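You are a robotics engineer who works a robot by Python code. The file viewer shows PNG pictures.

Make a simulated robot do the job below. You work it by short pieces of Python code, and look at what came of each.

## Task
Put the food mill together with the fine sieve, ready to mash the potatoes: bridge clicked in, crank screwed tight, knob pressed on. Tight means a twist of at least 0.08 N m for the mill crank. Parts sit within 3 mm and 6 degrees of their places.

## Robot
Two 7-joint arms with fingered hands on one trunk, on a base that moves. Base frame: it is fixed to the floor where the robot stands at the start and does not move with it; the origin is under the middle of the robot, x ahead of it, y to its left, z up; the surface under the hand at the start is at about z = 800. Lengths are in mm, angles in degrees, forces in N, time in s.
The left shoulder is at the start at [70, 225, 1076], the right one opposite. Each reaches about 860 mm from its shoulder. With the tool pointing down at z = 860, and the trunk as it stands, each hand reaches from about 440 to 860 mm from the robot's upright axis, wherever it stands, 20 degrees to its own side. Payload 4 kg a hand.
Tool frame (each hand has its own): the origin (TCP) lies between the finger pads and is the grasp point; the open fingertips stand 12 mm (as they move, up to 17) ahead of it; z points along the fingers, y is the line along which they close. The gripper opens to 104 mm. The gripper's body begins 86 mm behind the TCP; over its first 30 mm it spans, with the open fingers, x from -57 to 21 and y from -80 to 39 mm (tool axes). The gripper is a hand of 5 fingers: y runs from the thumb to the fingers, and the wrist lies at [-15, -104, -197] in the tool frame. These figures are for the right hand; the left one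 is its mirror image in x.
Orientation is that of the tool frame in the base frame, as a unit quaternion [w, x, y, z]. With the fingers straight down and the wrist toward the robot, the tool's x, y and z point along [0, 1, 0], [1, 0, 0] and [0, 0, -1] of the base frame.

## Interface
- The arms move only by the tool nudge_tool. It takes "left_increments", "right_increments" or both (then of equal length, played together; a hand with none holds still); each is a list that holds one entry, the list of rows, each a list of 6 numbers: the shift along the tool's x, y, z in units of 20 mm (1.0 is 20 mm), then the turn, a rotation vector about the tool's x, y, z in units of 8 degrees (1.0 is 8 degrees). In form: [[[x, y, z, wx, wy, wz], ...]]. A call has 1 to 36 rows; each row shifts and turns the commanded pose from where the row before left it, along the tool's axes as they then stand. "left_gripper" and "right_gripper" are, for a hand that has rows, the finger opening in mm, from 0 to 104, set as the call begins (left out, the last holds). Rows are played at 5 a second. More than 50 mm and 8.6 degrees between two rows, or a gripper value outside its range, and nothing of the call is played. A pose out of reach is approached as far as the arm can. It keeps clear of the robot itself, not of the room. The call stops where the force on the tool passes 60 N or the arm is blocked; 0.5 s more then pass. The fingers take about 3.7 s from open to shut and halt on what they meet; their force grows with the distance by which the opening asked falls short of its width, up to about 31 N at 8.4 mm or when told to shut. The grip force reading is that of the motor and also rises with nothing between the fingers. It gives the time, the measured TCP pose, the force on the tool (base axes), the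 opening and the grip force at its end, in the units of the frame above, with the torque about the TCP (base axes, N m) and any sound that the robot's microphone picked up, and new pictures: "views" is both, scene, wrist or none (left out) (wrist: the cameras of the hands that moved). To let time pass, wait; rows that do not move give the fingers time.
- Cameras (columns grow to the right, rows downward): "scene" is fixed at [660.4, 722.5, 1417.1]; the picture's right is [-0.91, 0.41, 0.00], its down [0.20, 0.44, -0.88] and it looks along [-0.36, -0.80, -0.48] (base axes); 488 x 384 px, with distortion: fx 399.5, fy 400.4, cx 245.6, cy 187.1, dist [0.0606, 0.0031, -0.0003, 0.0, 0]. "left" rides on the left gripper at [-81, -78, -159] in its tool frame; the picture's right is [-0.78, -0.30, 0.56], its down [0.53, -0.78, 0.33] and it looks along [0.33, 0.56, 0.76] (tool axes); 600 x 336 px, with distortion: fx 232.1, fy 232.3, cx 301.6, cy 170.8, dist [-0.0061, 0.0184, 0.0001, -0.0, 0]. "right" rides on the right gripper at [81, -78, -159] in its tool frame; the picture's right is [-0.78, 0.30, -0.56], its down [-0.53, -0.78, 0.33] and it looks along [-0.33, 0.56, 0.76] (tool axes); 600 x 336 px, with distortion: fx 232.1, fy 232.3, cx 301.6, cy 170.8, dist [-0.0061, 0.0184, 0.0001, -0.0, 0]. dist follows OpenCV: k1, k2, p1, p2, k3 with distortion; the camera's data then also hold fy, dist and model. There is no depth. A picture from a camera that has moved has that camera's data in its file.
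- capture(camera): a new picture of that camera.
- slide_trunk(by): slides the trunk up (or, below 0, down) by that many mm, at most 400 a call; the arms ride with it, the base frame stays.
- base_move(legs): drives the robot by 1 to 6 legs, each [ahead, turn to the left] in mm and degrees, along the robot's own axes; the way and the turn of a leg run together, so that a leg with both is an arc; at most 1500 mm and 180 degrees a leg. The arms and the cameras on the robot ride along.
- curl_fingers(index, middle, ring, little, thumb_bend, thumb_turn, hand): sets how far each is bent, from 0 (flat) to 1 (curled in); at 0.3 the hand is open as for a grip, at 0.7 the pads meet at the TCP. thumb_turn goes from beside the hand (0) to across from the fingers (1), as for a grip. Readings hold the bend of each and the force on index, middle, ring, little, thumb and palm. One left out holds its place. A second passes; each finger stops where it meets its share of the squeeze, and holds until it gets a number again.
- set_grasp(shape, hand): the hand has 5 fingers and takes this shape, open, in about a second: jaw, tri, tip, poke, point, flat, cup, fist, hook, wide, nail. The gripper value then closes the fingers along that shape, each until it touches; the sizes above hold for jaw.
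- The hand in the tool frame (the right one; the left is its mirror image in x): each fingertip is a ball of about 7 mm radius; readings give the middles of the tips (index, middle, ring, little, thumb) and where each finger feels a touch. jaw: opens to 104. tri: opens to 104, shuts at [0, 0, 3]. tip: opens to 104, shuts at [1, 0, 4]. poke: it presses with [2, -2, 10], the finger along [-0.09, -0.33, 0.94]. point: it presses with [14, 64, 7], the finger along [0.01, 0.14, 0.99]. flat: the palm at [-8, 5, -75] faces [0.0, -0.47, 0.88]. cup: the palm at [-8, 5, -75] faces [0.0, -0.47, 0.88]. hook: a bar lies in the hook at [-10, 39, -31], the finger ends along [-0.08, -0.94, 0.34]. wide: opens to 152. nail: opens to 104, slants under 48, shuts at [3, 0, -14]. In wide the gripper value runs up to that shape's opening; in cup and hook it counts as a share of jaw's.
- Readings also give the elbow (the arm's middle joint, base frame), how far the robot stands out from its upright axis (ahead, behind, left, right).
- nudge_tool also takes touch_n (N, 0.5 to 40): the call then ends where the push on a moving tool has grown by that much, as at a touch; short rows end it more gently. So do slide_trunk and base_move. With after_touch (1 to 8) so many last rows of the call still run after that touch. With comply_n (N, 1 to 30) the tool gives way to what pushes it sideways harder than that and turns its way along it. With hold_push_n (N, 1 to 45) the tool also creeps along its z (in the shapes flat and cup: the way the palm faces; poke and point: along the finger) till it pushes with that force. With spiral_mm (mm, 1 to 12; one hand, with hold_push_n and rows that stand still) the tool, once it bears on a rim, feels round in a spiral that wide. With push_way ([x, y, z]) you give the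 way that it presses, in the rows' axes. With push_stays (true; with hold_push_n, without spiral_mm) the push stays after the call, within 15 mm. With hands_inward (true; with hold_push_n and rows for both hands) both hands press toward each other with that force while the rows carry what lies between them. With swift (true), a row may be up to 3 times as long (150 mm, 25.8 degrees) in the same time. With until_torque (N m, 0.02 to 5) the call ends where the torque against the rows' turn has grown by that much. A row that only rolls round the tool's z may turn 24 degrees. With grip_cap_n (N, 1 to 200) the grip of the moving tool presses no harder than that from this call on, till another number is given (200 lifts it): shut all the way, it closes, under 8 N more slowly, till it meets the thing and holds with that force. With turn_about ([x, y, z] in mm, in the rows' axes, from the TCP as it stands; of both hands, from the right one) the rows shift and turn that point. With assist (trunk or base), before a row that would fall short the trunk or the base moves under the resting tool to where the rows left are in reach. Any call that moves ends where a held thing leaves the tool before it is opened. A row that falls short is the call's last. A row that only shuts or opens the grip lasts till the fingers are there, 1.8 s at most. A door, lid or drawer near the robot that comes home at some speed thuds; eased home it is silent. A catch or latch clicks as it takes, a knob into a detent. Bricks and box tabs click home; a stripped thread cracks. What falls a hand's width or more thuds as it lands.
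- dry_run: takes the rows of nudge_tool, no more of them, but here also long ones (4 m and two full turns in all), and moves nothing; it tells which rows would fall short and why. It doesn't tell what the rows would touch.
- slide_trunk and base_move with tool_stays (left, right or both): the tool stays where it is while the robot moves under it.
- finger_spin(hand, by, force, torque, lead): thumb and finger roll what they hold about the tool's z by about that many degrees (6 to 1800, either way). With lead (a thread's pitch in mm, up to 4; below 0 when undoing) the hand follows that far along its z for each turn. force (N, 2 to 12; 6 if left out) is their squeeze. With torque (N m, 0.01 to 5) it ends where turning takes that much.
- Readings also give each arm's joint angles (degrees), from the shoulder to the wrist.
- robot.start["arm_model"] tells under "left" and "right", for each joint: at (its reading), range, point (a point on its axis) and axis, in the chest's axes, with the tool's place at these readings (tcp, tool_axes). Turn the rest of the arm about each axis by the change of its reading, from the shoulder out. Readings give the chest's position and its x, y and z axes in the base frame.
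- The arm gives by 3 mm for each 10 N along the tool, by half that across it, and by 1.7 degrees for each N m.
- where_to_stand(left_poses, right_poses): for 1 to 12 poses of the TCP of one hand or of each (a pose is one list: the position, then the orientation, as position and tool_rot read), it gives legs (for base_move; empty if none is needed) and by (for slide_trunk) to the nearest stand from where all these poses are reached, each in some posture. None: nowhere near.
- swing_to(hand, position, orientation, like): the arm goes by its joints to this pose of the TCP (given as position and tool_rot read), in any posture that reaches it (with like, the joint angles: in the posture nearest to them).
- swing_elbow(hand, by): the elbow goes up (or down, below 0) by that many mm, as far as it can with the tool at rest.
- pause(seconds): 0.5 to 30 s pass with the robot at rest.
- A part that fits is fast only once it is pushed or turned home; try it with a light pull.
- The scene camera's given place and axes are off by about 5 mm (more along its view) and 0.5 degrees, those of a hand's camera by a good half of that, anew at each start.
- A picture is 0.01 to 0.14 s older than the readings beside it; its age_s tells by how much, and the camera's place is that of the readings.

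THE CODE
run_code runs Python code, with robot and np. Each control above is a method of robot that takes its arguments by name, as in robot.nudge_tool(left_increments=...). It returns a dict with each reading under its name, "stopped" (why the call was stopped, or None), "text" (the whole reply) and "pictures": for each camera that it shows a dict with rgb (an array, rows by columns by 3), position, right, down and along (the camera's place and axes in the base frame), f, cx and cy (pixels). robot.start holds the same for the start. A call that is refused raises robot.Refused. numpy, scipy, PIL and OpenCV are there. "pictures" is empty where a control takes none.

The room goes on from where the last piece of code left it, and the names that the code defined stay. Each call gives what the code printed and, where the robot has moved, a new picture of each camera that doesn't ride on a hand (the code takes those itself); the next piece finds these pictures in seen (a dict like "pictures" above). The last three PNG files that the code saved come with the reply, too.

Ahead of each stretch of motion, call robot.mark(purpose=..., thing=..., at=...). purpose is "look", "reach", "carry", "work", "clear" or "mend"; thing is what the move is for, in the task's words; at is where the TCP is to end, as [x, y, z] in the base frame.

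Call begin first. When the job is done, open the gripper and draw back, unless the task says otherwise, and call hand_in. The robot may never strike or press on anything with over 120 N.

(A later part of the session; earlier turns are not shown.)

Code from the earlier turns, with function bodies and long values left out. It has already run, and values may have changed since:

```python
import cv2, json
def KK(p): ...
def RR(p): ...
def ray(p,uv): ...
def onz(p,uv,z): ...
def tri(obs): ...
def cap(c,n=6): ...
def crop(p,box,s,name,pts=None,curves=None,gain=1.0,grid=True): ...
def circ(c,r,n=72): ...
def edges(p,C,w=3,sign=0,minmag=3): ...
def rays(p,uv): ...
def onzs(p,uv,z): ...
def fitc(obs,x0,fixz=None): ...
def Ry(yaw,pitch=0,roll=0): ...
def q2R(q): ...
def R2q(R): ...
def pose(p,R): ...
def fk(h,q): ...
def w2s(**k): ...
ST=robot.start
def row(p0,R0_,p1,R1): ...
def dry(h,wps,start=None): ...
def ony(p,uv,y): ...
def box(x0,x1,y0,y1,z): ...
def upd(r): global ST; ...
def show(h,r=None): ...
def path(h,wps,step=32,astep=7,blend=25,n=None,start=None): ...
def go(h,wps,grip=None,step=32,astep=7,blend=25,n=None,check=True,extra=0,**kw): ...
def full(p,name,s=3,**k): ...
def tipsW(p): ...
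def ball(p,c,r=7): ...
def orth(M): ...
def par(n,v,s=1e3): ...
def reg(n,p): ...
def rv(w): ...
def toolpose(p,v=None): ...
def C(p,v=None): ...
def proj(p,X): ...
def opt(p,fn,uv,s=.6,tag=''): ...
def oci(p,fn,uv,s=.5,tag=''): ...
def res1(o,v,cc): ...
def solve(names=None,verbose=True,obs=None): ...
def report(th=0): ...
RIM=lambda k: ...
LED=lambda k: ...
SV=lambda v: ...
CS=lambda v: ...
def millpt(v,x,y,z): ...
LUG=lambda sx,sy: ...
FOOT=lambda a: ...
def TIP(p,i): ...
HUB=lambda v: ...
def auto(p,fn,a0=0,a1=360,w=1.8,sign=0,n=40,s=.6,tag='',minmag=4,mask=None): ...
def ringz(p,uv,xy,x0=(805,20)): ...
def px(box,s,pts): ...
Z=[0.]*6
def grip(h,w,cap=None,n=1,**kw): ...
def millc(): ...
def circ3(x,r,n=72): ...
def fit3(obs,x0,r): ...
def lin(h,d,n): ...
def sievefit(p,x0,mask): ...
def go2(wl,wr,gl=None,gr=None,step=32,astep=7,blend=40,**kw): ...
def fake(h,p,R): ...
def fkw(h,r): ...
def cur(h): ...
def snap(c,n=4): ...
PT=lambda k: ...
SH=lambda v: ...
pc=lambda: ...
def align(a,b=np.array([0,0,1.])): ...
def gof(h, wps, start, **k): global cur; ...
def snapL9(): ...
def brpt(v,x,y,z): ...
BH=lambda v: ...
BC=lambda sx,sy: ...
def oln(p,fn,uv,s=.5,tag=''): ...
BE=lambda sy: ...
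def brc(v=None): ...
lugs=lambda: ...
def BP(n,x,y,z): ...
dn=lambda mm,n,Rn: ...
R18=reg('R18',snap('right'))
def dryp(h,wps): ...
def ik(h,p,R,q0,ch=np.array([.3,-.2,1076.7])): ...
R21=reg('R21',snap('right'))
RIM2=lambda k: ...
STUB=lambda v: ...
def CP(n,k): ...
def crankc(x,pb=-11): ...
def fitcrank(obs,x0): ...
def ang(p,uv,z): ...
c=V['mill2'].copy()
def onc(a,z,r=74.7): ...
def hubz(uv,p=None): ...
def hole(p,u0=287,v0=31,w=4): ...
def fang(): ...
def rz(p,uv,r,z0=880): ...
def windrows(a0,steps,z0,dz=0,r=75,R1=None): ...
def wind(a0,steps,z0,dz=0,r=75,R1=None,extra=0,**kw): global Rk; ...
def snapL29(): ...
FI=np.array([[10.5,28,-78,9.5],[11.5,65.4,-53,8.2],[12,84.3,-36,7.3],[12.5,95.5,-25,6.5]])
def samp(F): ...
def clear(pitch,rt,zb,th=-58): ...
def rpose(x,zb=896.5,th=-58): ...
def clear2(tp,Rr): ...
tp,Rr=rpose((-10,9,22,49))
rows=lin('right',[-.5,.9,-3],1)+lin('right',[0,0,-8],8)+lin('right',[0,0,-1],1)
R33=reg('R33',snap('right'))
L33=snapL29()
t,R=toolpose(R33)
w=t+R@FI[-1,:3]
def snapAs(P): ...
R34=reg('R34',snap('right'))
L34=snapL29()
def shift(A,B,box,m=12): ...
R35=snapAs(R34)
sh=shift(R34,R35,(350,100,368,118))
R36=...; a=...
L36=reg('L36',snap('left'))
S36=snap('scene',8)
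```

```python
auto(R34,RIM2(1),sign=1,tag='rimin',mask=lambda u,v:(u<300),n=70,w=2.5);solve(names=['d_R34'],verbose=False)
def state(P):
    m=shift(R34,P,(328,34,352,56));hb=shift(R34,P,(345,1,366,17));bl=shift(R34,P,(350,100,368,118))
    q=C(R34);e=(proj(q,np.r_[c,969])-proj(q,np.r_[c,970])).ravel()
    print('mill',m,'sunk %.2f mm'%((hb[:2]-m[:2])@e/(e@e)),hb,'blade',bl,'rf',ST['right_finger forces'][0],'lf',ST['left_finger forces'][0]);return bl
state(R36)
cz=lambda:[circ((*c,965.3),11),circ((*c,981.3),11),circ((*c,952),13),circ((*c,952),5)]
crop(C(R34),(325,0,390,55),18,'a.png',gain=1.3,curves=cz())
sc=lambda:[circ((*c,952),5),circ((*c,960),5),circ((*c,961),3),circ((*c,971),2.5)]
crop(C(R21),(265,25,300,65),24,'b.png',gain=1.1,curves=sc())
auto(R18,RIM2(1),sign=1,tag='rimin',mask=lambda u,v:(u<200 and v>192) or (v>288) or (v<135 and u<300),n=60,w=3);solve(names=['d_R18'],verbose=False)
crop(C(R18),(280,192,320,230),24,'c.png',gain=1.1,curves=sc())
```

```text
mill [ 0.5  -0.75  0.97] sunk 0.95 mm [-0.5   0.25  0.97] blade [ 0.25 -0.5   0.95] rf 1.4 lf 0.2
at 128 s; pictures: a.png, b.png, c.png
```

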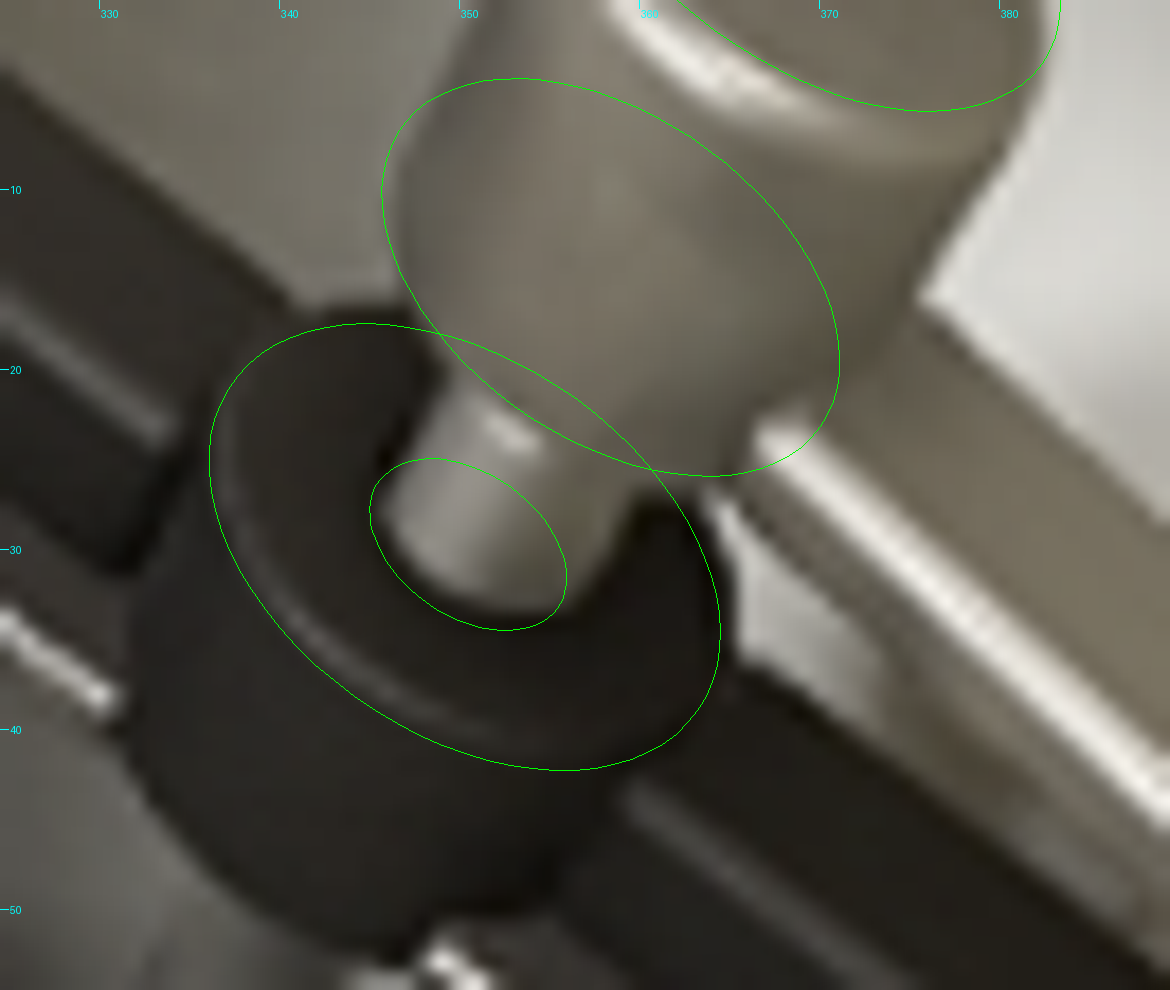

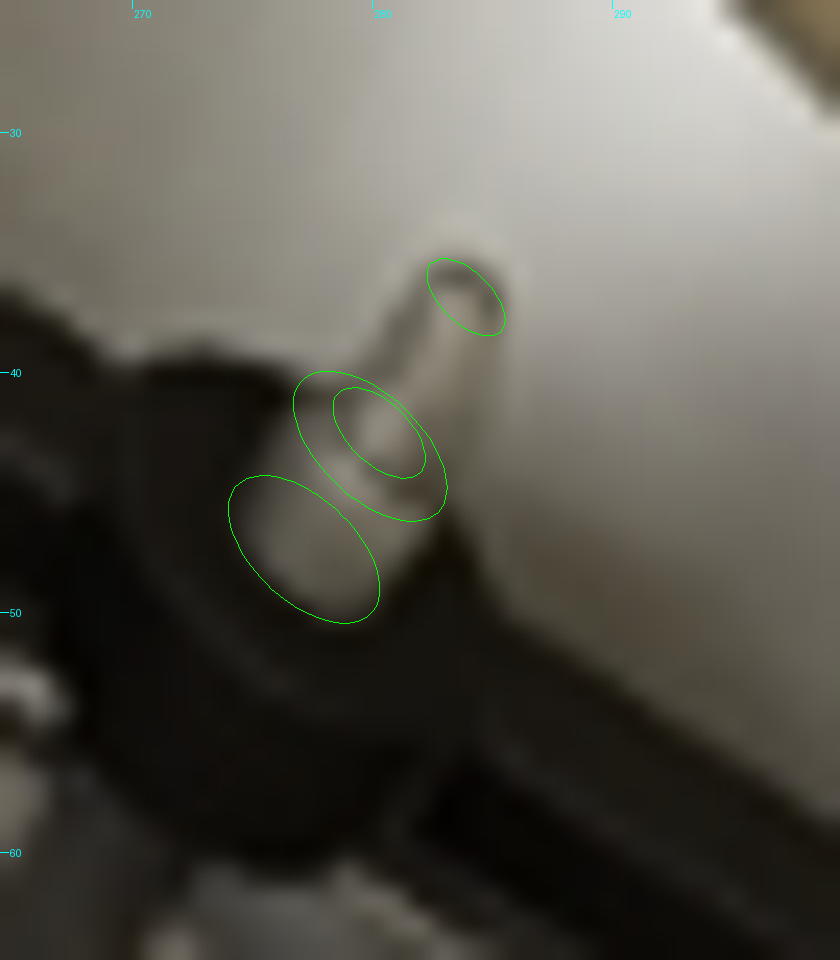

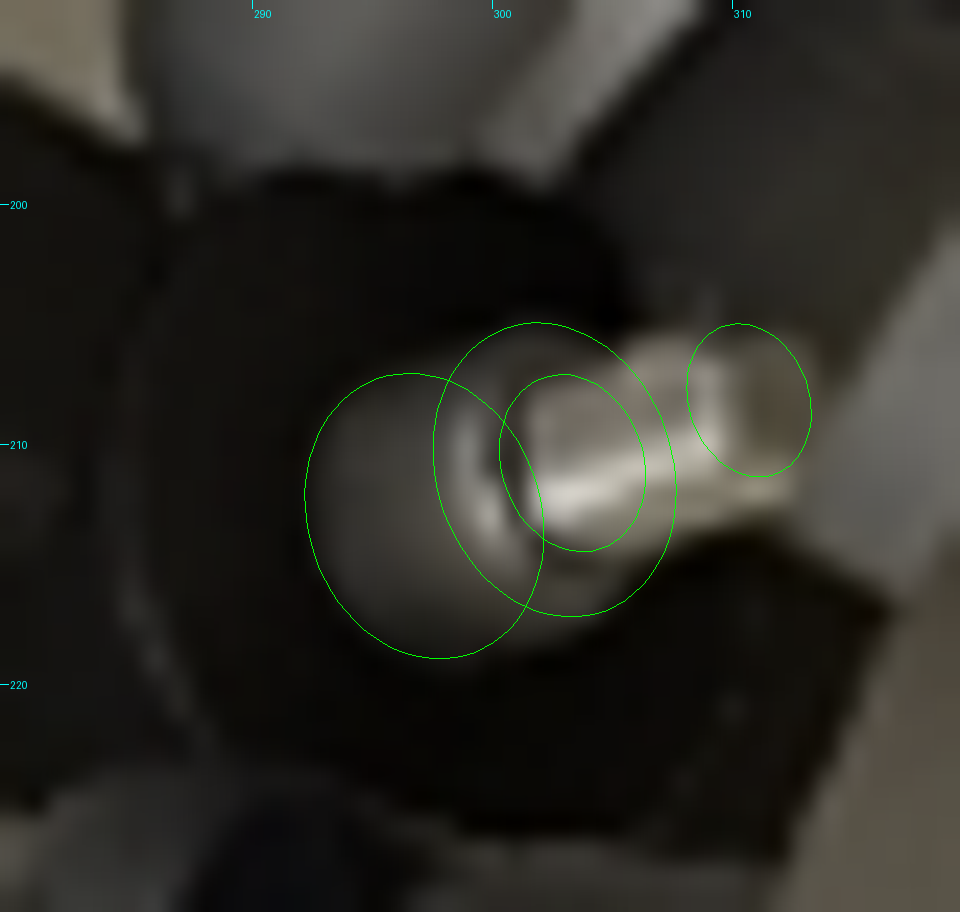

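```python
tipo=np.array([-2.1,1.2,4.1])
a=wind(fang(),[4,9]+[13]*25+[11,7,4],981,1)
R37=snapAs(R34);bl=state(R37)
if np.hypot(*bl[:2])<3 and bl[2]>.85 and ST['left_finger forces'][0]<.7:
    a=wind(a,[4,9]+[13]*11+[11,8,5],980,.5)
    R37=snapAs(R34);bl=state(R37)
L37=reg('L37',snap('left'));S37=snap('scene',8)
crop(C(R37),(220,0,480,200),5,'a.png',gain=1.3)
crop(C(S37),(130,120,250,205),10,'c.png',gain=1.3)
```

```text
finger r 76.0 angle -1.7 z 979.9
left t 134.7 stop None pos [465.9, -142.8, 984.0] yaw -24.6 z [0.189, -0.089, -0.978] F [0.3, 0.5, 0.0] T [0.01, -0.03, 0.01] w 0.3 gf 0.0 [0.2, 0.0, 0.1, 0.0, 0.1, 0.1]
   tips [[-1.7, 3.2, 4.4], [9.5, -3.9, -46.9], [24.5, -7.2, -54.7], [37.1, -8.8, -62.5], [-6.3, -3.5, -41.3]] q [97.9, 5.2, -95.0, 109.9, -133.5, 77.5, -91.8]
   extra {'right_touch': [[9.9, 98.8, -19.9], None, None, None, None], "left joints allow a turn about the tool's z of": [50.0, -90.0]}
finger r 73.5 angle -1.5 z 980.6
mill [ 0.5  -0.5   0.95] sunk 1.72 mm [-0.5   1.75  0.95] blade [ 0.25 -0.25  0.94] rf 1.3 lf 0.2
left t 138.3 stop None pos [317.7, -138.6, 983.5] yaw -25.1 z [0.19, -0.091, -0.978] F [0.0, -0.4, 0.3] T [-0.01, -0.03, 0.01] w 0.3 gf 0.0 [0.3, 0.0, 0.0, 0.1, 0.0, 0.0]
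   tips [[-3.2, 0.9, 3.4], [9.5, -3.9, -46.9], [24.5, -7.2, -54.7], [37.1, -8.8, -62.5], [-6.3, -3.5, -41.3]] q [98.3, -5.9, -92.4, 128.5, -132.0, 98.8, -71.6]
   extra {'right_touch': [[10.2, 98.2, -18.7], None, None, None, None], "left joints allow a turn about the tool's z of": [70.0, -10.0]}
finger r 75.5 angle 178.6 z 979.5
mill [ 0.25 -0.5   0.98] sunk 1.73 mm [-1.25  1.5   0.81] blade [ 0.25 -0.5   0.94] rf 1.5 lf 0.3
at 138 s; pictures: scene, a.png, c.png
```

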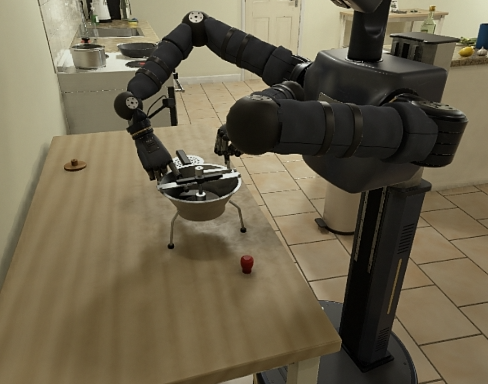

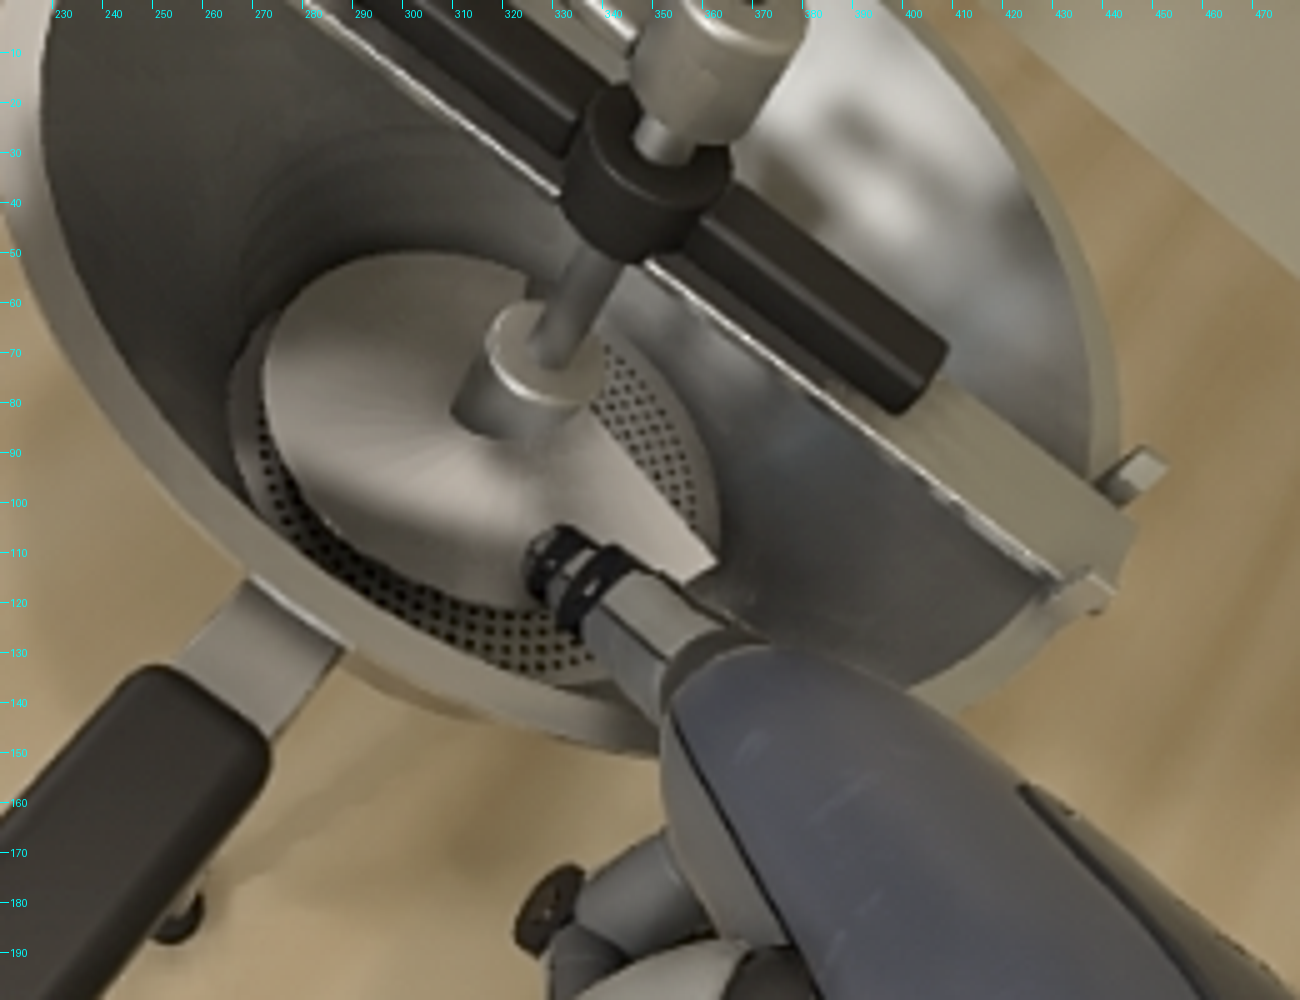

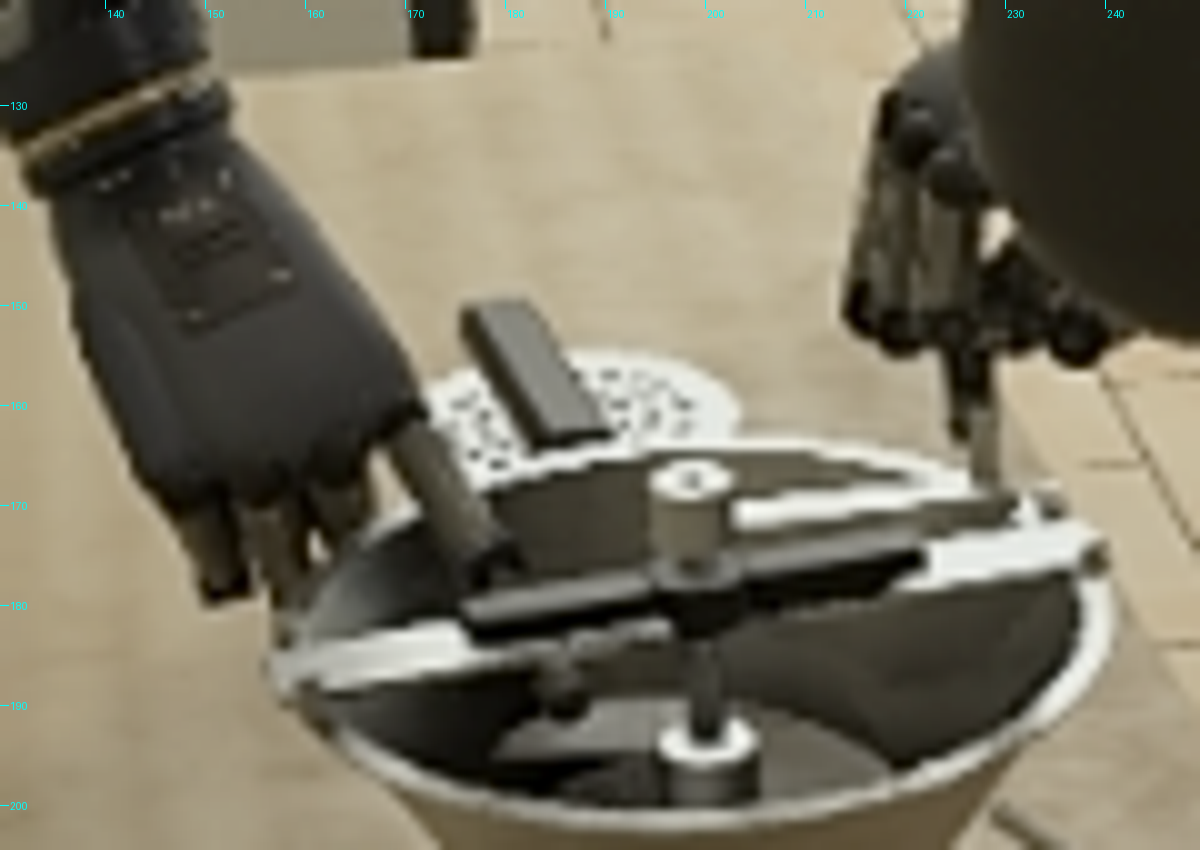

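```python
def rtip():
    t,R=cur('right');w=t+R@np.array(ST['right_fingertips'][0]);d=w[:2]-c;print('right tip r %.1f ang %.1f z %.1f'%(np.linalg.norm(d),np.degrees(np.arctan2(d[1],d[0])),w[2]),clear2(t,R),ST['right_finger forces'],ST.get('right_touch'))
rtip()
robot.mark(purpose='work',thing='mill paddle',at=[float(x) for x in cur('right')[0]])
r=upd(robot.curl_fingers(index=.11,hand='right'));show('right');rtip()
R38=snapAs(R34);state(R38);crop(C(R38),(220,0,480,200),5,'a.png',gain=1.3)
```

```text
right tip r 47.3 ang -59.6 z 900.8 [ 1.26  2.44  6.78 18.97] [1.5, 0.0, 0.2, 0.0, 0.0, 0.0] [[10.2, 98.2, -18.7], None, None, None, None]
right t 139.1 stop None pos [438.7, -282.1, 890.5] yaw 98.8 z [-0.23, -0.213, -0.95] F [-0.9, -0.4, 1.1] T [0.15, 0.04, 0.04] w 112.8 gf 0.8 [1.6, 0.0, 0.0, 0.0, 0.0, 0.0]
   tips [[12.6, 95.6, -24.2], [-9.7, -7.4, -57.0], [-25.3, -7.2, -56.7], [-36.8, -8.2, -62.4], [-0.5, -28.5, 3.1]] q [-58.4, 133.2, 32.3, 94.9, 145.8, -63.2, -79.1]
   extra {'left_mean force': [0.2, 0.03, -0.32], 'right_mean force': [-0.54, 0.12, 1.65], 'right_touch': [[8.8, 98.0, -18.9], None, None, None, None]}
right tip r 48.2 ang -60.2 z 899.5 [ 1.46  2.26  6.57 18.73] [1.6, 0.0, 0.0, 0.0, 0.0, 0.0] [[8.8, 98.0, -18.9], None, None, None, None]
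mill [0.75 0.   0.97] sunk 2.58 mm [-1.    3.25  0.79] blade [0.25 0.25 0.9 ] rf 1.6 lf 0.2
at 139 s; pictures: scene, a.png
```

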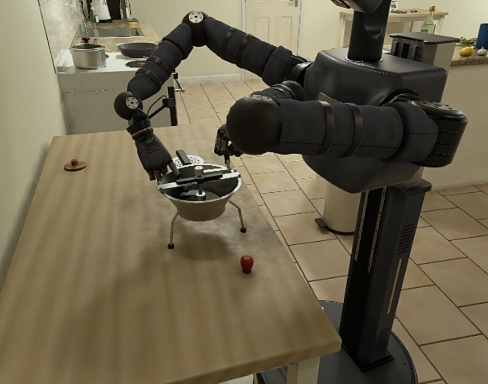

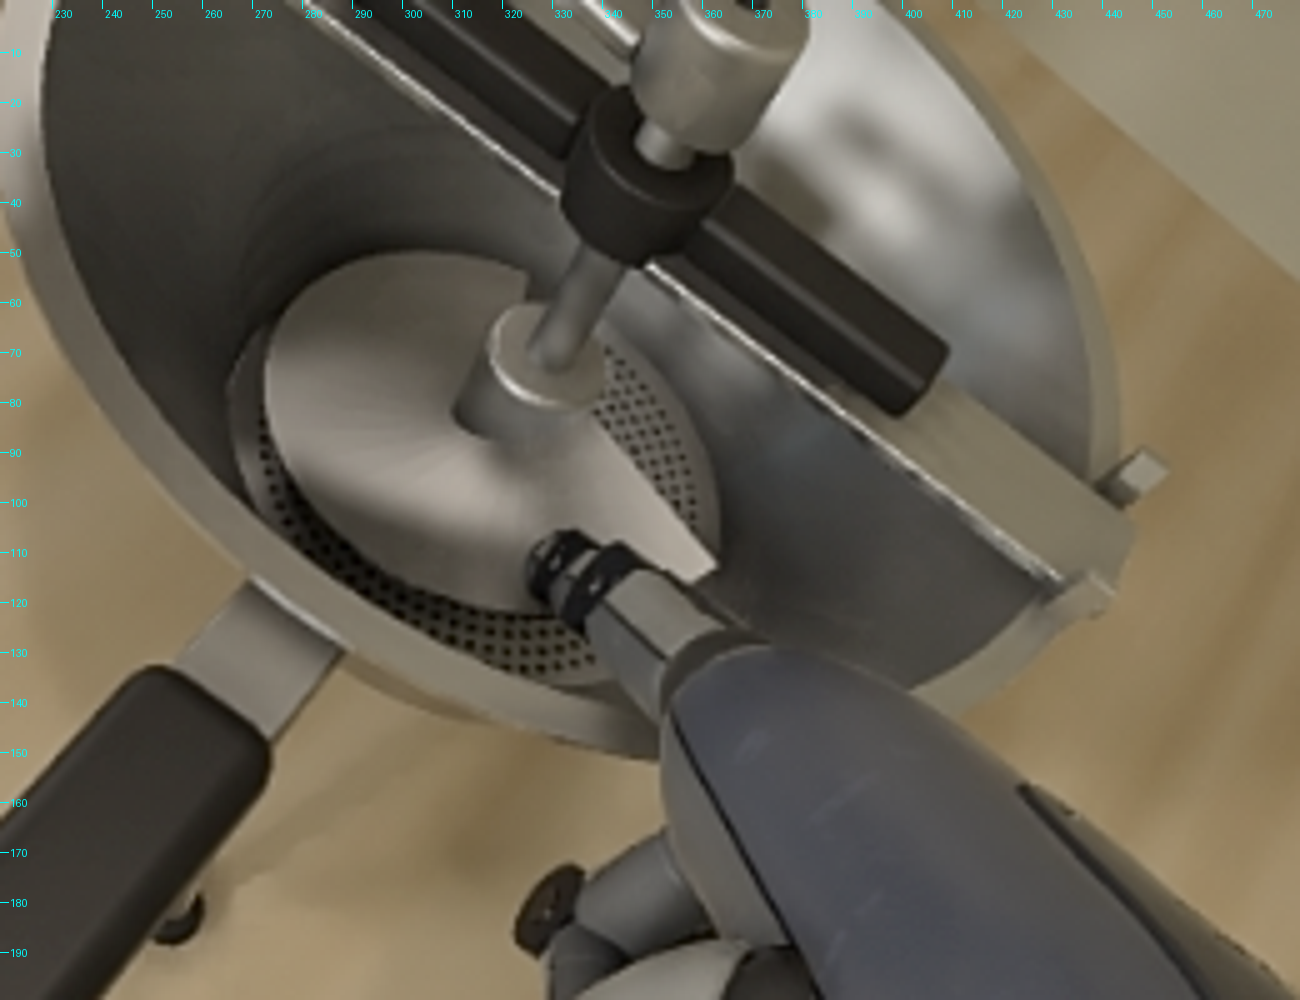

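```python
r=upd(robot.nudge_tool(right_increments=[[Z]*3],grip_cap_n=15));show('right');rtip()
if ST['right_finger forces'][0]<3:
    r=upd(robot.curl_fingers(index=.13,hand='right'));show('right');rtip()
R39=snapAs(R34);state(R39);crop(C(R39),(220,0,480,200),5,'a.png',gain=1.3)
```

```text
right t 139.8 stop None pos [438.7, -282.1, 890.5] yaw 98.8 z [-0.23, -0.213, -0.95] F [-0.3, 0.3, 1.2] T [0.14, 0.0, 0.07] w 112.8 gf 0.7 [1.5, 0.1, 0.0, 0.0, 0.1, 0.0]
   tips [[12.6, 95.6, -24.2], [-9.7, -7.4, -57.0], [-25.3, -7.2, -56.7], [-36.8, -8.2, -62.4], [-0.5, -28.5, 3.1]] q [-58.4, 133.2, 32.3, 94.9, 145.8, -63.2, -79.1]
   extra {'left_mean force': [-0.02, -0.49, -0.05], 'right_mean force': [-0.79, 0.23, 1.36], 'right_touch': [[9.1, 98.6, -19.3], None, None, None, None], "right joints allow a turn about the tool's z of": [50.0, -40.0]}
right tip r 48.2 ang -60.2 z 899.5 [ 1.46  2.26  6.57 18.73] [1.5, 0.1, 0.0, 0.0, 0.1, 0.0] [[9.1, 98.6, -19.3], None, None, None, None]
right t 140.7 stop None pos [439.1, -281.3, 893.5] yaw 98.7 z [-0.23, -0.209, -0.951] F [-0.5, 0.9, 3.6] T [0.29, 0.06, 0.06] w 110.3 gf 1.7 [3.3, 0.0, 0.0, 0.1, 0.0, 0.0]
   tips [[12.0, 94.2, -20.8], [-9.7, -7.4, -57.0], [-25.3, -7.2, -56.7], [-36.8, -8.2, -62.4], [-0.5, -28.5, 3.1]] q [-58.4, 133.1, 32.4, 94.9, 146.0, -63.3, -79.2]
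   extra {'left_mean force': [0.14, -0.38, 0.18], 'right_mean force': [-0.71, 0.85, 2.93], 'right_touch': [[9.3, 96.0, -16.9], None, None, None, None]}
right tip r 49.4 ang -60.7 z 898.7 [ 3.33  2.47  4.74 16.98] [3.3, 0.0, 0.0, 0.1, 0.0, 0.0] [[9.3, 96.0, -16.9], None, None, None, None]
mill [-0.5   2.    0.97] sunk 3.09 mm [-1.    6.75  0.78] blade [-1.    1.75  0.99] rf 3.3 lf 0.1
at 141 s; pictures: scene, a.png
```

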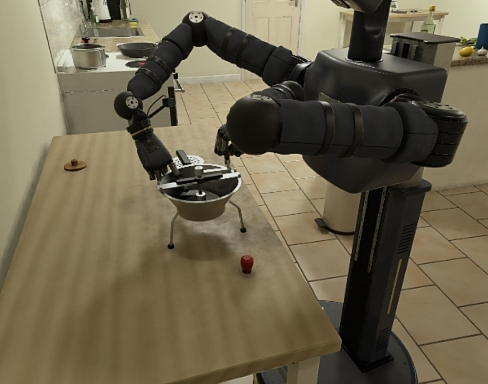

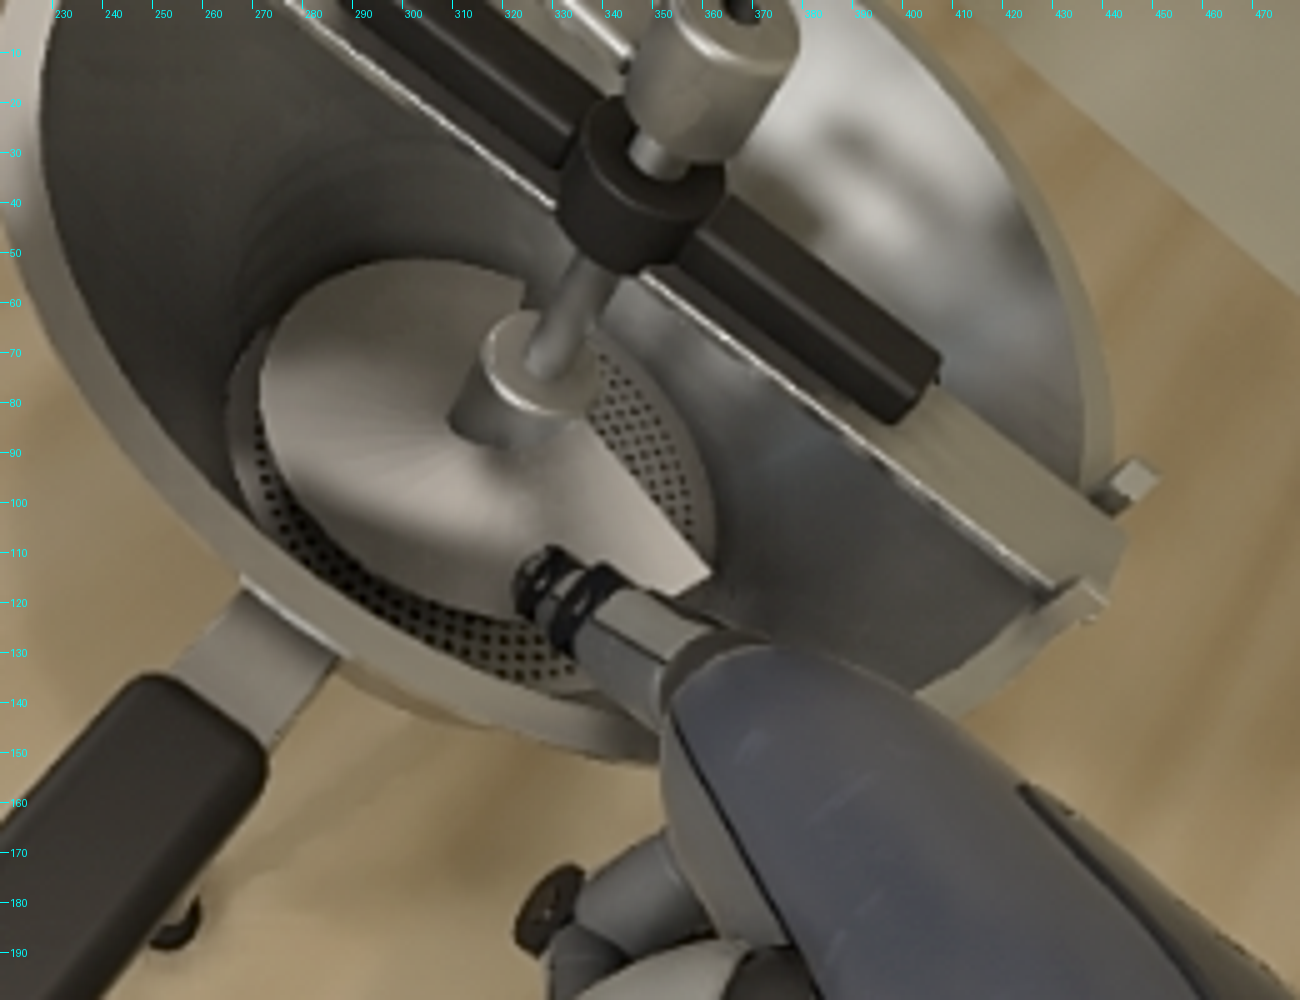

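```python
robot.mark(purpose='work',thing='crank',at=[float(x) for x in onc(90,983)])
a=fang();Rprev=R39
for i in range(3):
    a=wind(a,[7.5]*12,979.5,0,touch_n=1.5)
    R40=snapAs(R34);bl=shift(R39,R40,(350,102,368,120));print('blade',bl);rtip()
    if ST['stopped'] or np.hypot(*bl[:2])>3 or bl[2]<.8 or ST['left_finger forces'][0]>.7: break
S40=snap('scene',8)
crop(C(R40),(220,0,480,200),5,'a.png',gain=1.3)
crop(C(S40),(130,120,250,205),10,'c.png',gain=1.3)
```

```text
finger r 75.7 angle 178.5 z 979.4
left t 145.8 stop None pos [397.4, -65.5, 983.0] yaw -25.1 z [0.189, -0.09, -0.978] F [-0.3, 0.5, -0.4] T [0.0, 0.0, -0.01] w 0.3 gf 0.1 [0.1, 0.0, 0.1, 0.0, 0.0, 0.0]
   tips [[-1.5, 0.1, 2.4], [9.5, -3.9, -46.9], [24.5, -7.2, -54.7], [37.1, -8.8, -62.5], [-6.3, -3.5, -41.3]] q [98.3, 15.6, -94.5, 132.2, -134.8, 86.0, -84.0]
   extra {'right_touch': [[9.6, 97.1, -16.8], None, None, None, None], "left joints allow a turn about the tool's z of": [60.0, -290.0]}
finger r 76.4 angle 86.4 z 980.2
blade [-0.25  0.    1.  ]
right tip r 49.6 ang -57.8 z 899.2 [ 4.1   2.19  3.98 16.06] [3.4, 0.1, 0.1, 0.0, 0.0, 0.1] [[9.6, 97.1, -16.8], None, None, None, None]
left t 150.9 stop None pos [466.0, -146.5, 982.9] yaw -24.9 z [0.192, -0.083, -0.978] F [0.1, 0.8, -0.5] T [0.0, 0.02, -0.01] w 0.3 gf 0.1 [0.3, 0.1, 0.1, 0.0, 0.0, 0.0]
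   tips [[-1.5, 0.1, 2.4], [9.5, -3.9, -46.9], [24.5, -7.2, -54.7], [37.1, -8.8, -62.5], [-6.3, -3.5, -41.3]] q [97.3, 4.5, -94.9, 109.3, -134.0, 77.9, -92.3]
   extra {'right_touch': [[8.8, 95.5, -16.9], None, None, None, None], "left joints allow a turn about the tool's z of": [50.0, -90.0]}
finger r 74.2 angle -3.4 z 979.4
blade [-0.25  0.    0.99]
right tip r 49.8 ang -58.0 z 899.2 [ 3.96  2.33  4.11 16.21] [3.5, 0.1, 0.1, 0.0, 0.1, 0.0] [[8.8, 95.5, -16.9], None, None, None, None]
left t 156.0 stop None pos [388.5, -216.9, 983.5] yaw -24.9 z [0.192, -0.083, -0.978] F [0.5, -0.1, 0.3] T [0.0, 0.01, 0.0] w 0.3 gf 0.0 [0.3, 0.1, 0.0, 0.0, 0.0, 0.0]
   tips [[-2.1, 1.0, 3.4], [9.5, -3.9, -46.9], [24.5, -7.2, -54.7], [37.1, -8.8, -62.5], [-6.3, -3.5, -41.3]] q [97.3, -11.5, -93.2, 106.3, -133.5, 87.7, -83.7]
   extra {'right_touch': [[8.5, 95.8, -16.8], None, None, None, None], "left joints allow a turn about the tool's z of": [60.0, -30.0]}
finger r 76.0 angle -93.4 z 979.5
blade [-0.25  0.    1.  ]
right tip r 50.0 ang -59.0 z 899.0 [ 3.61  2.52  4.46 16.64] [3.6, 0.1, 0.0, 0.0, 0.0, 0.0] [[8.5, 95.8, -16.8], None, None, None, None]
at 156 s; pictures: scene, a.png, c.png
```

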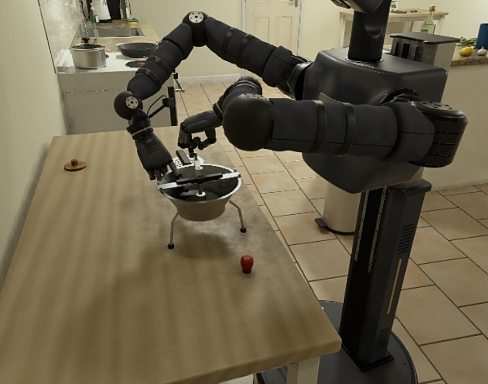

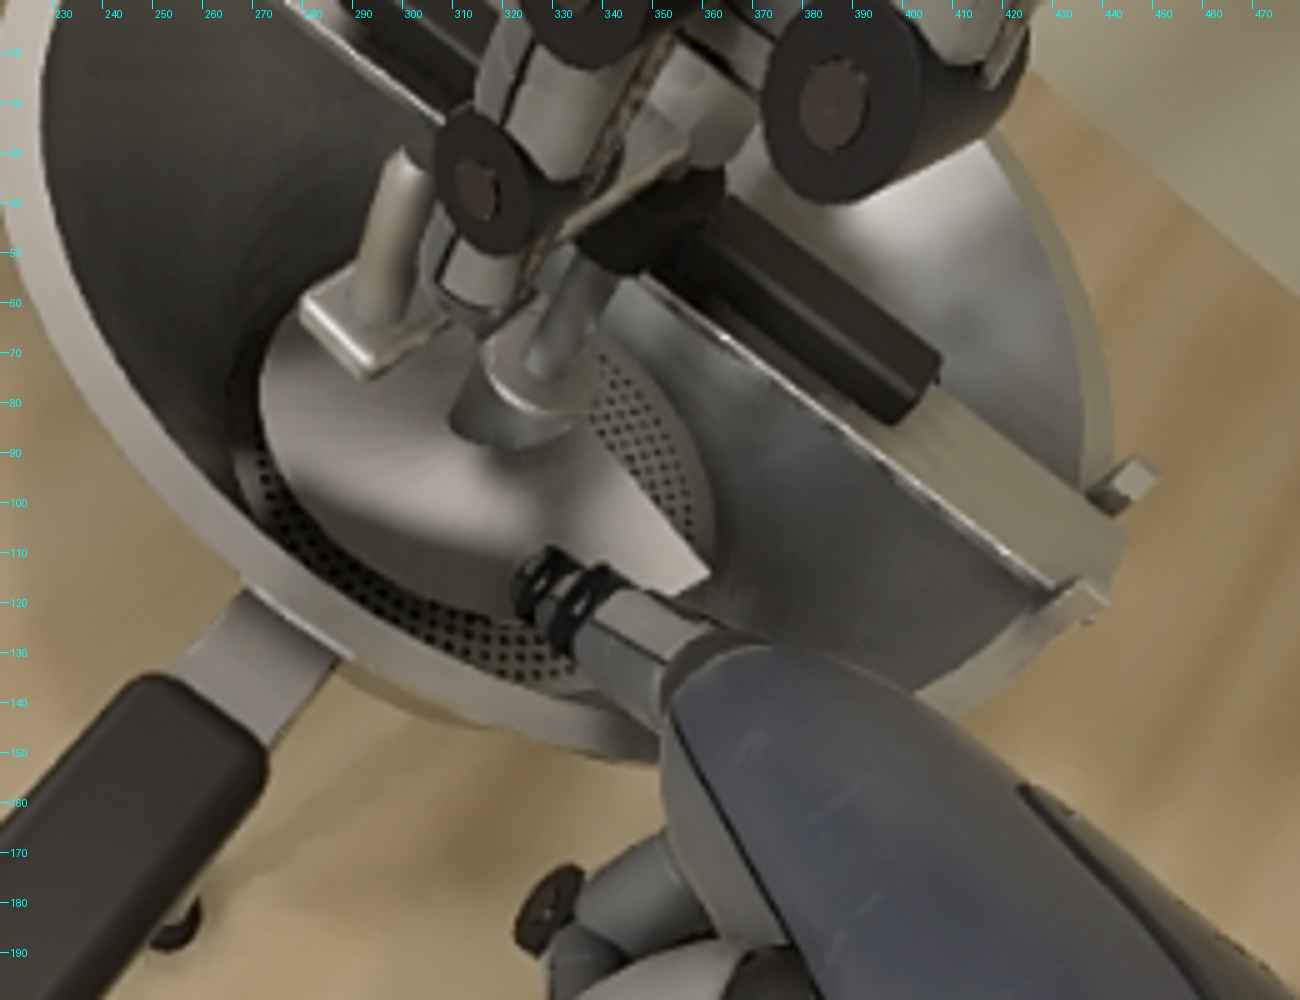

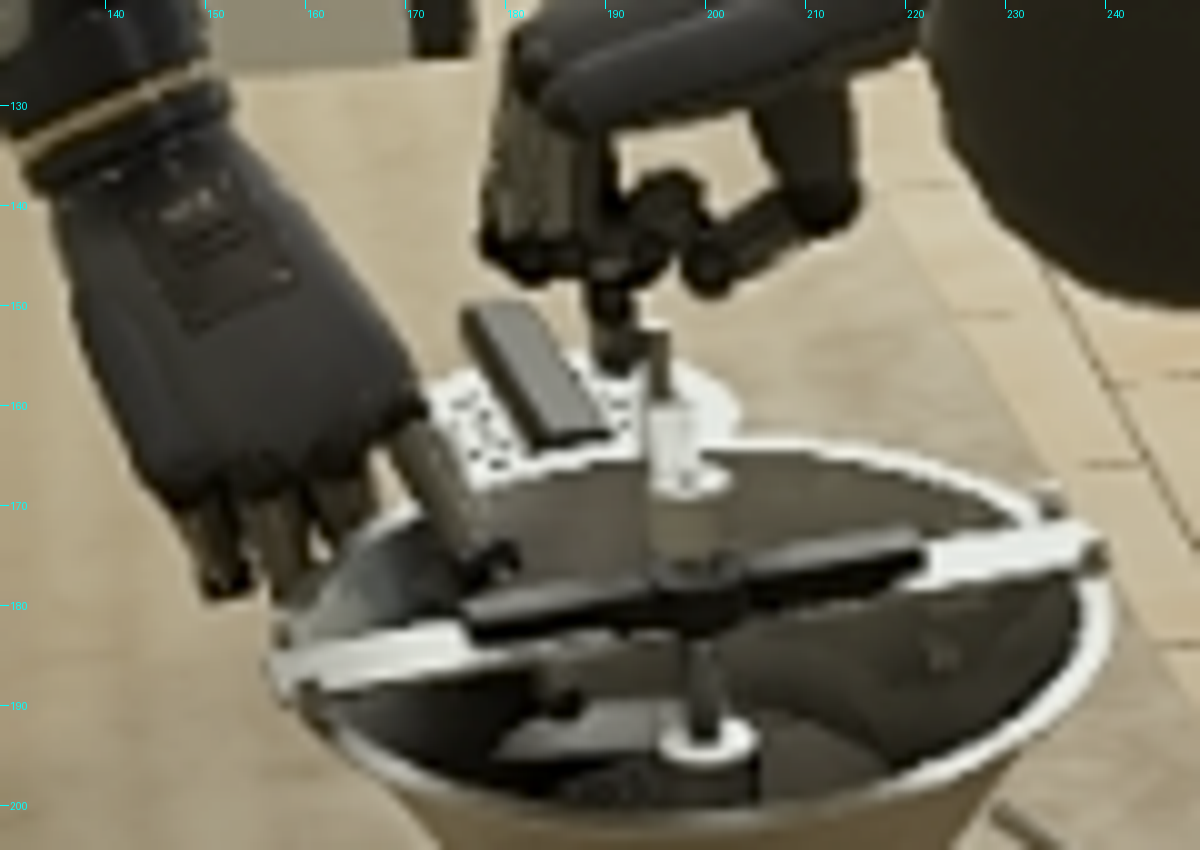

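```python
for i in range(3):
    a=wind(a,[7.5]*16,979,0,touch_n=1.5)
    R40=snapAs(R34);bl=shift(R39,R40,(350,102,368,120));print('blade',bl);rtip()
    if ST['stopped'] or np.hypot(*bl[:2])>3 or bl[2]<.8 or ST['left_finger forces'][0]>.7: break
S40=snap('scene',8);state(R40)
crop(C(R40),(220,0,480,200),5,'a.png',gain=1.3)
crop(C(S40),(130,120,250,205),10,'c.png',gain=1.3)
```

```text
left t 162.7 stop None pos [330.1, -99.7, 982.2] yaw -24.7 z [0.181, -0.092, -0.979] F [0.7, -0.6, -0.1] T [0.01, 0.0, -0.02] w 0.3 gf 0.0 [0.2, 0.1, 0.0, 0.0, 0.0, 0.0]
   tips [[-1.6, -0.6, 4.0], [9.5, -3.9, -46.9], [24.5, -7.2, -54.7], [37.1, -8.8, -62.5], [-6.3, -3.5, -41.3]] q [97.9, 2.2, -92.9, 134.4, -132.6, 97.3, -72.9]
   extra {'right_touch': [[9.2, 94.8, -16.7], None, None, None, None], "left joints allow a turn about the tool's z of": [70.0, -320.0]}
finger r 74.8 angle 146.7 z 978.6
blade [-0.25  0.25  1.  ]
right tip r 49.2 ang -59.7 z 899.3 [ 3.42  3.24  4.68 16.83] [3.6, 0.1, 0.0, 0.1, 0.1, 0.1] [[9.2, 94.8, -16.7], None, None, None, None]
left t 166.1 stop stopped in row 8 (left hand): the force on the tool changed by as much as was asked; the commanded pose now lies on the row's line, as far along as the tool got pos [382.6, -65.7, 982.3] yaw -25.1 z [0.19, -0.084, -0.978] F [-0.9, 0.1, -0.1] T [-0.02, -0.02, 0.0] w 0.3 gf 0.0 [1.1, 0.0, 0.1, 0.1, 0.0, 0.1]
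   tips [[-2.2, 1.2, 3.6], [9.5, -3.9, -46.9], [24.5, -7.2, -54.7], [37.1, -8.8, -62.5], [-6.3, -3.5, -41.3]] q [98.4, 14.1, -95.0, 134.0, -135.0, 88.1, -81.6]
   extra {'left_touch': [[1.5, 8.1, 3.0], None, None, None, None], 'right_touch': [[10.2, 93.8, -14.8], None, None, None, None], "left joints allow a turn about the tool's z of": [60.0, -280.0], 'stopped in row 8 (left hand)': "the force on the tool changed by as much as was asked; the commanded pose now lies on the row's line, as far along as the tool got"}
finger r 75.6 angle 97.7 z 978.7
blade [-2.5   2.25  0.88]
right tip r 50.2 ang -62.2 z 899.4 [ 3.75  2.87  4.37 16.69] [2.8, 0.0, 0.0, 0.0, 0.0, 0.0] [[10.2, 93.8, -14.8], None, None, None, None]
mill [0.75 4.   0.96] sunk 4.75 mm [-1.5  10.5   0.89] blade [-3.5   4.5   0.86] rf 2.8 lf 1.1
at 166 s; pictures: scene, a.png, c.png
```

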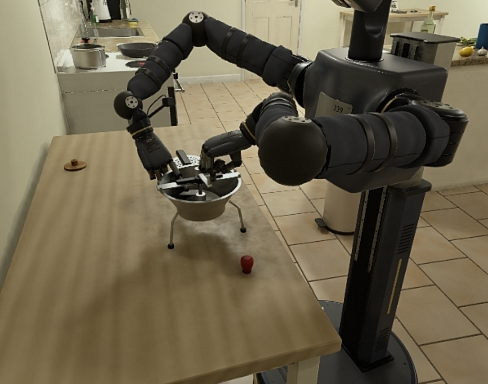

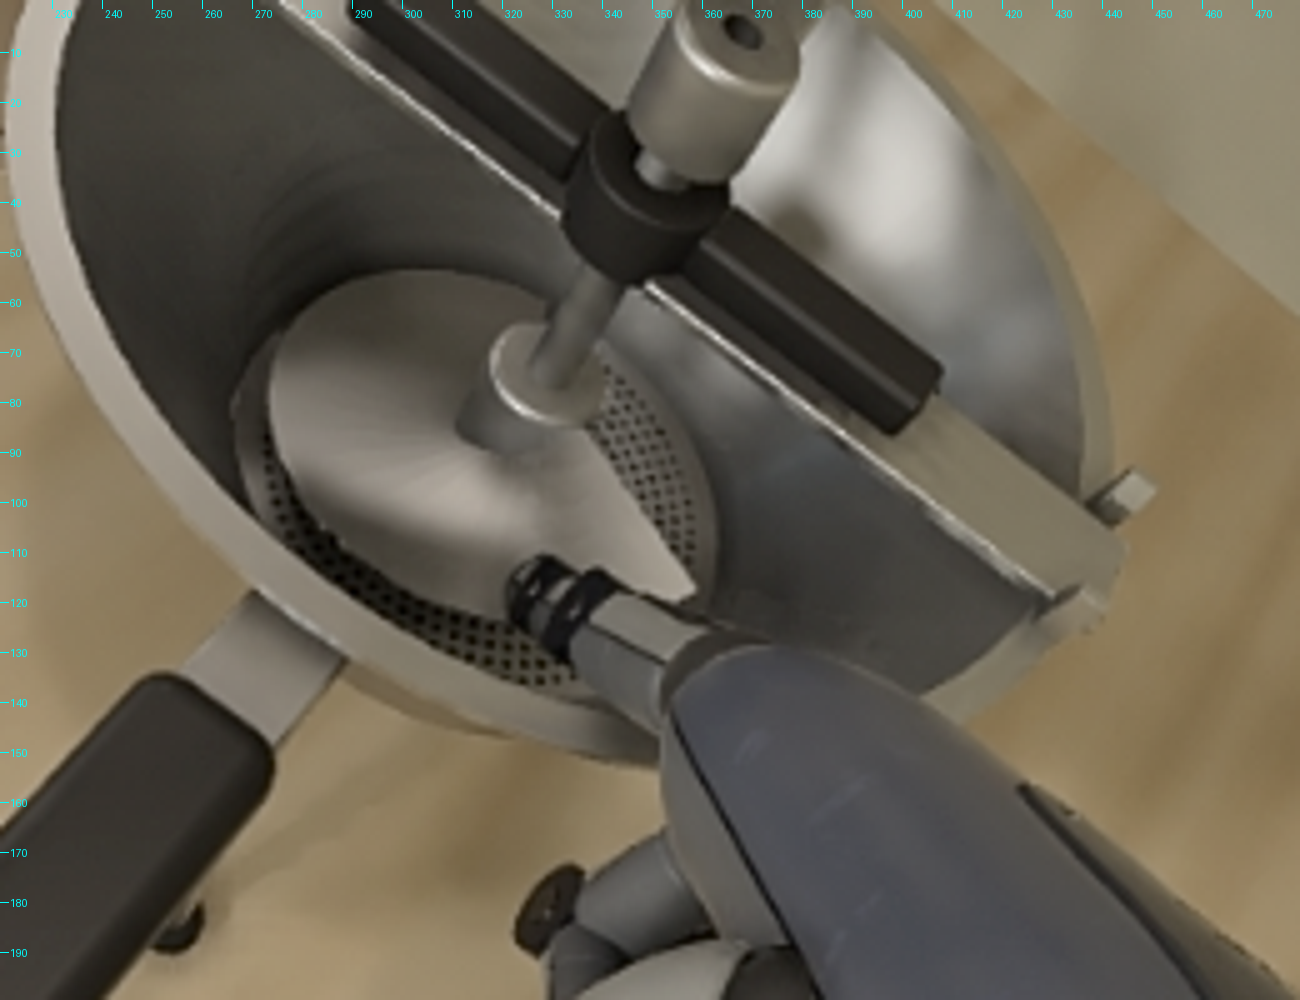

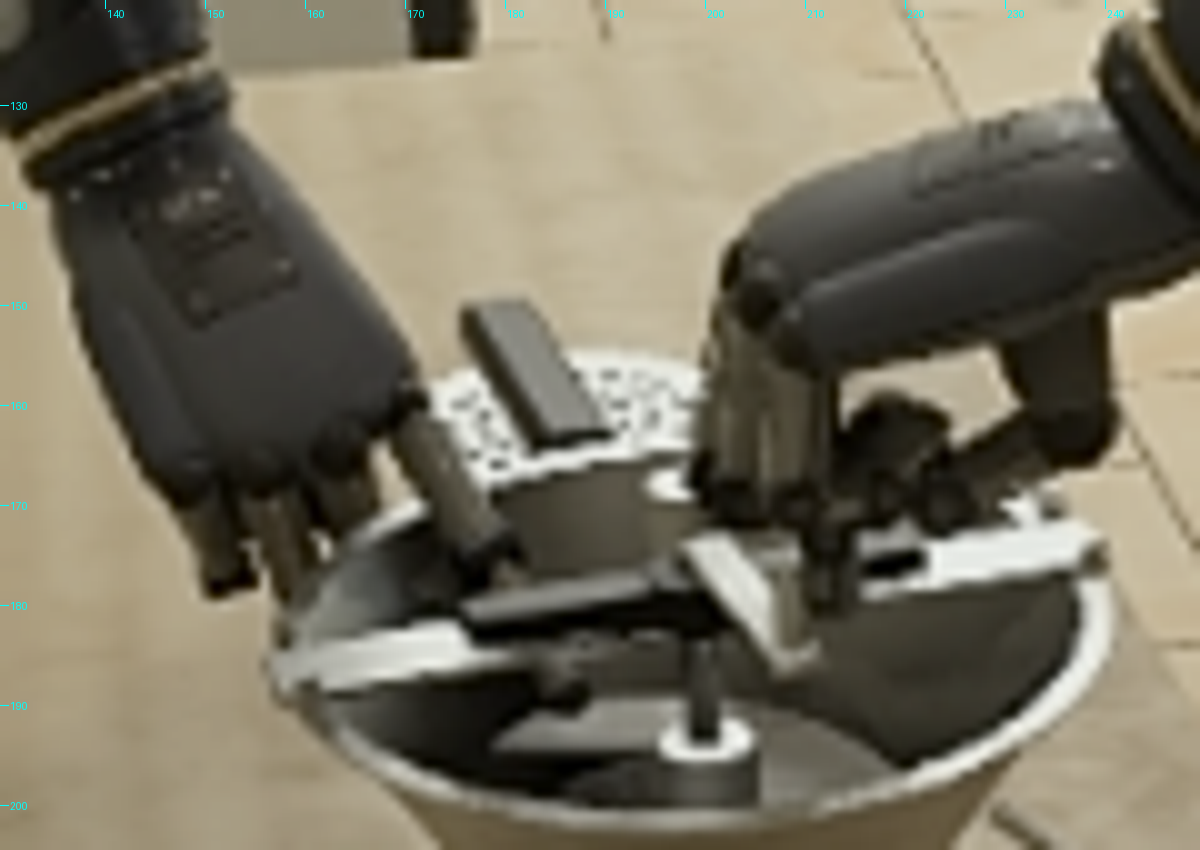

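```python
import inspect
L40=snap('left');R40=snap('right');S40=snap('scene')
crop(L40,(0,0,600,336),2,'a.png');crop(R40,(0,0,600,336),2,'b.png');crop(S40,(60,100,400,340),4,'c.png')
fang();rtip();state(R40)
```

```text
finger r 75.6 angle 97.7 z 978.7
right tip r 50.2 ang -62.2 z 899.4 [ 3.75  2.87  4.37 16.69] [2.8, 0.0, 0.0, 0.0, 0.0, 0.0] [[10.2, 93.8, -14.8], None, None, None, None]
mill [0.75 4.   0.96] sunk 4.75 mm [-1.5  10.5   0.89] blade [-3.5   4.5   0.86] rf 2.8 lf 1.1
at 166 s; pictures: a.png, b.png, c.png
```

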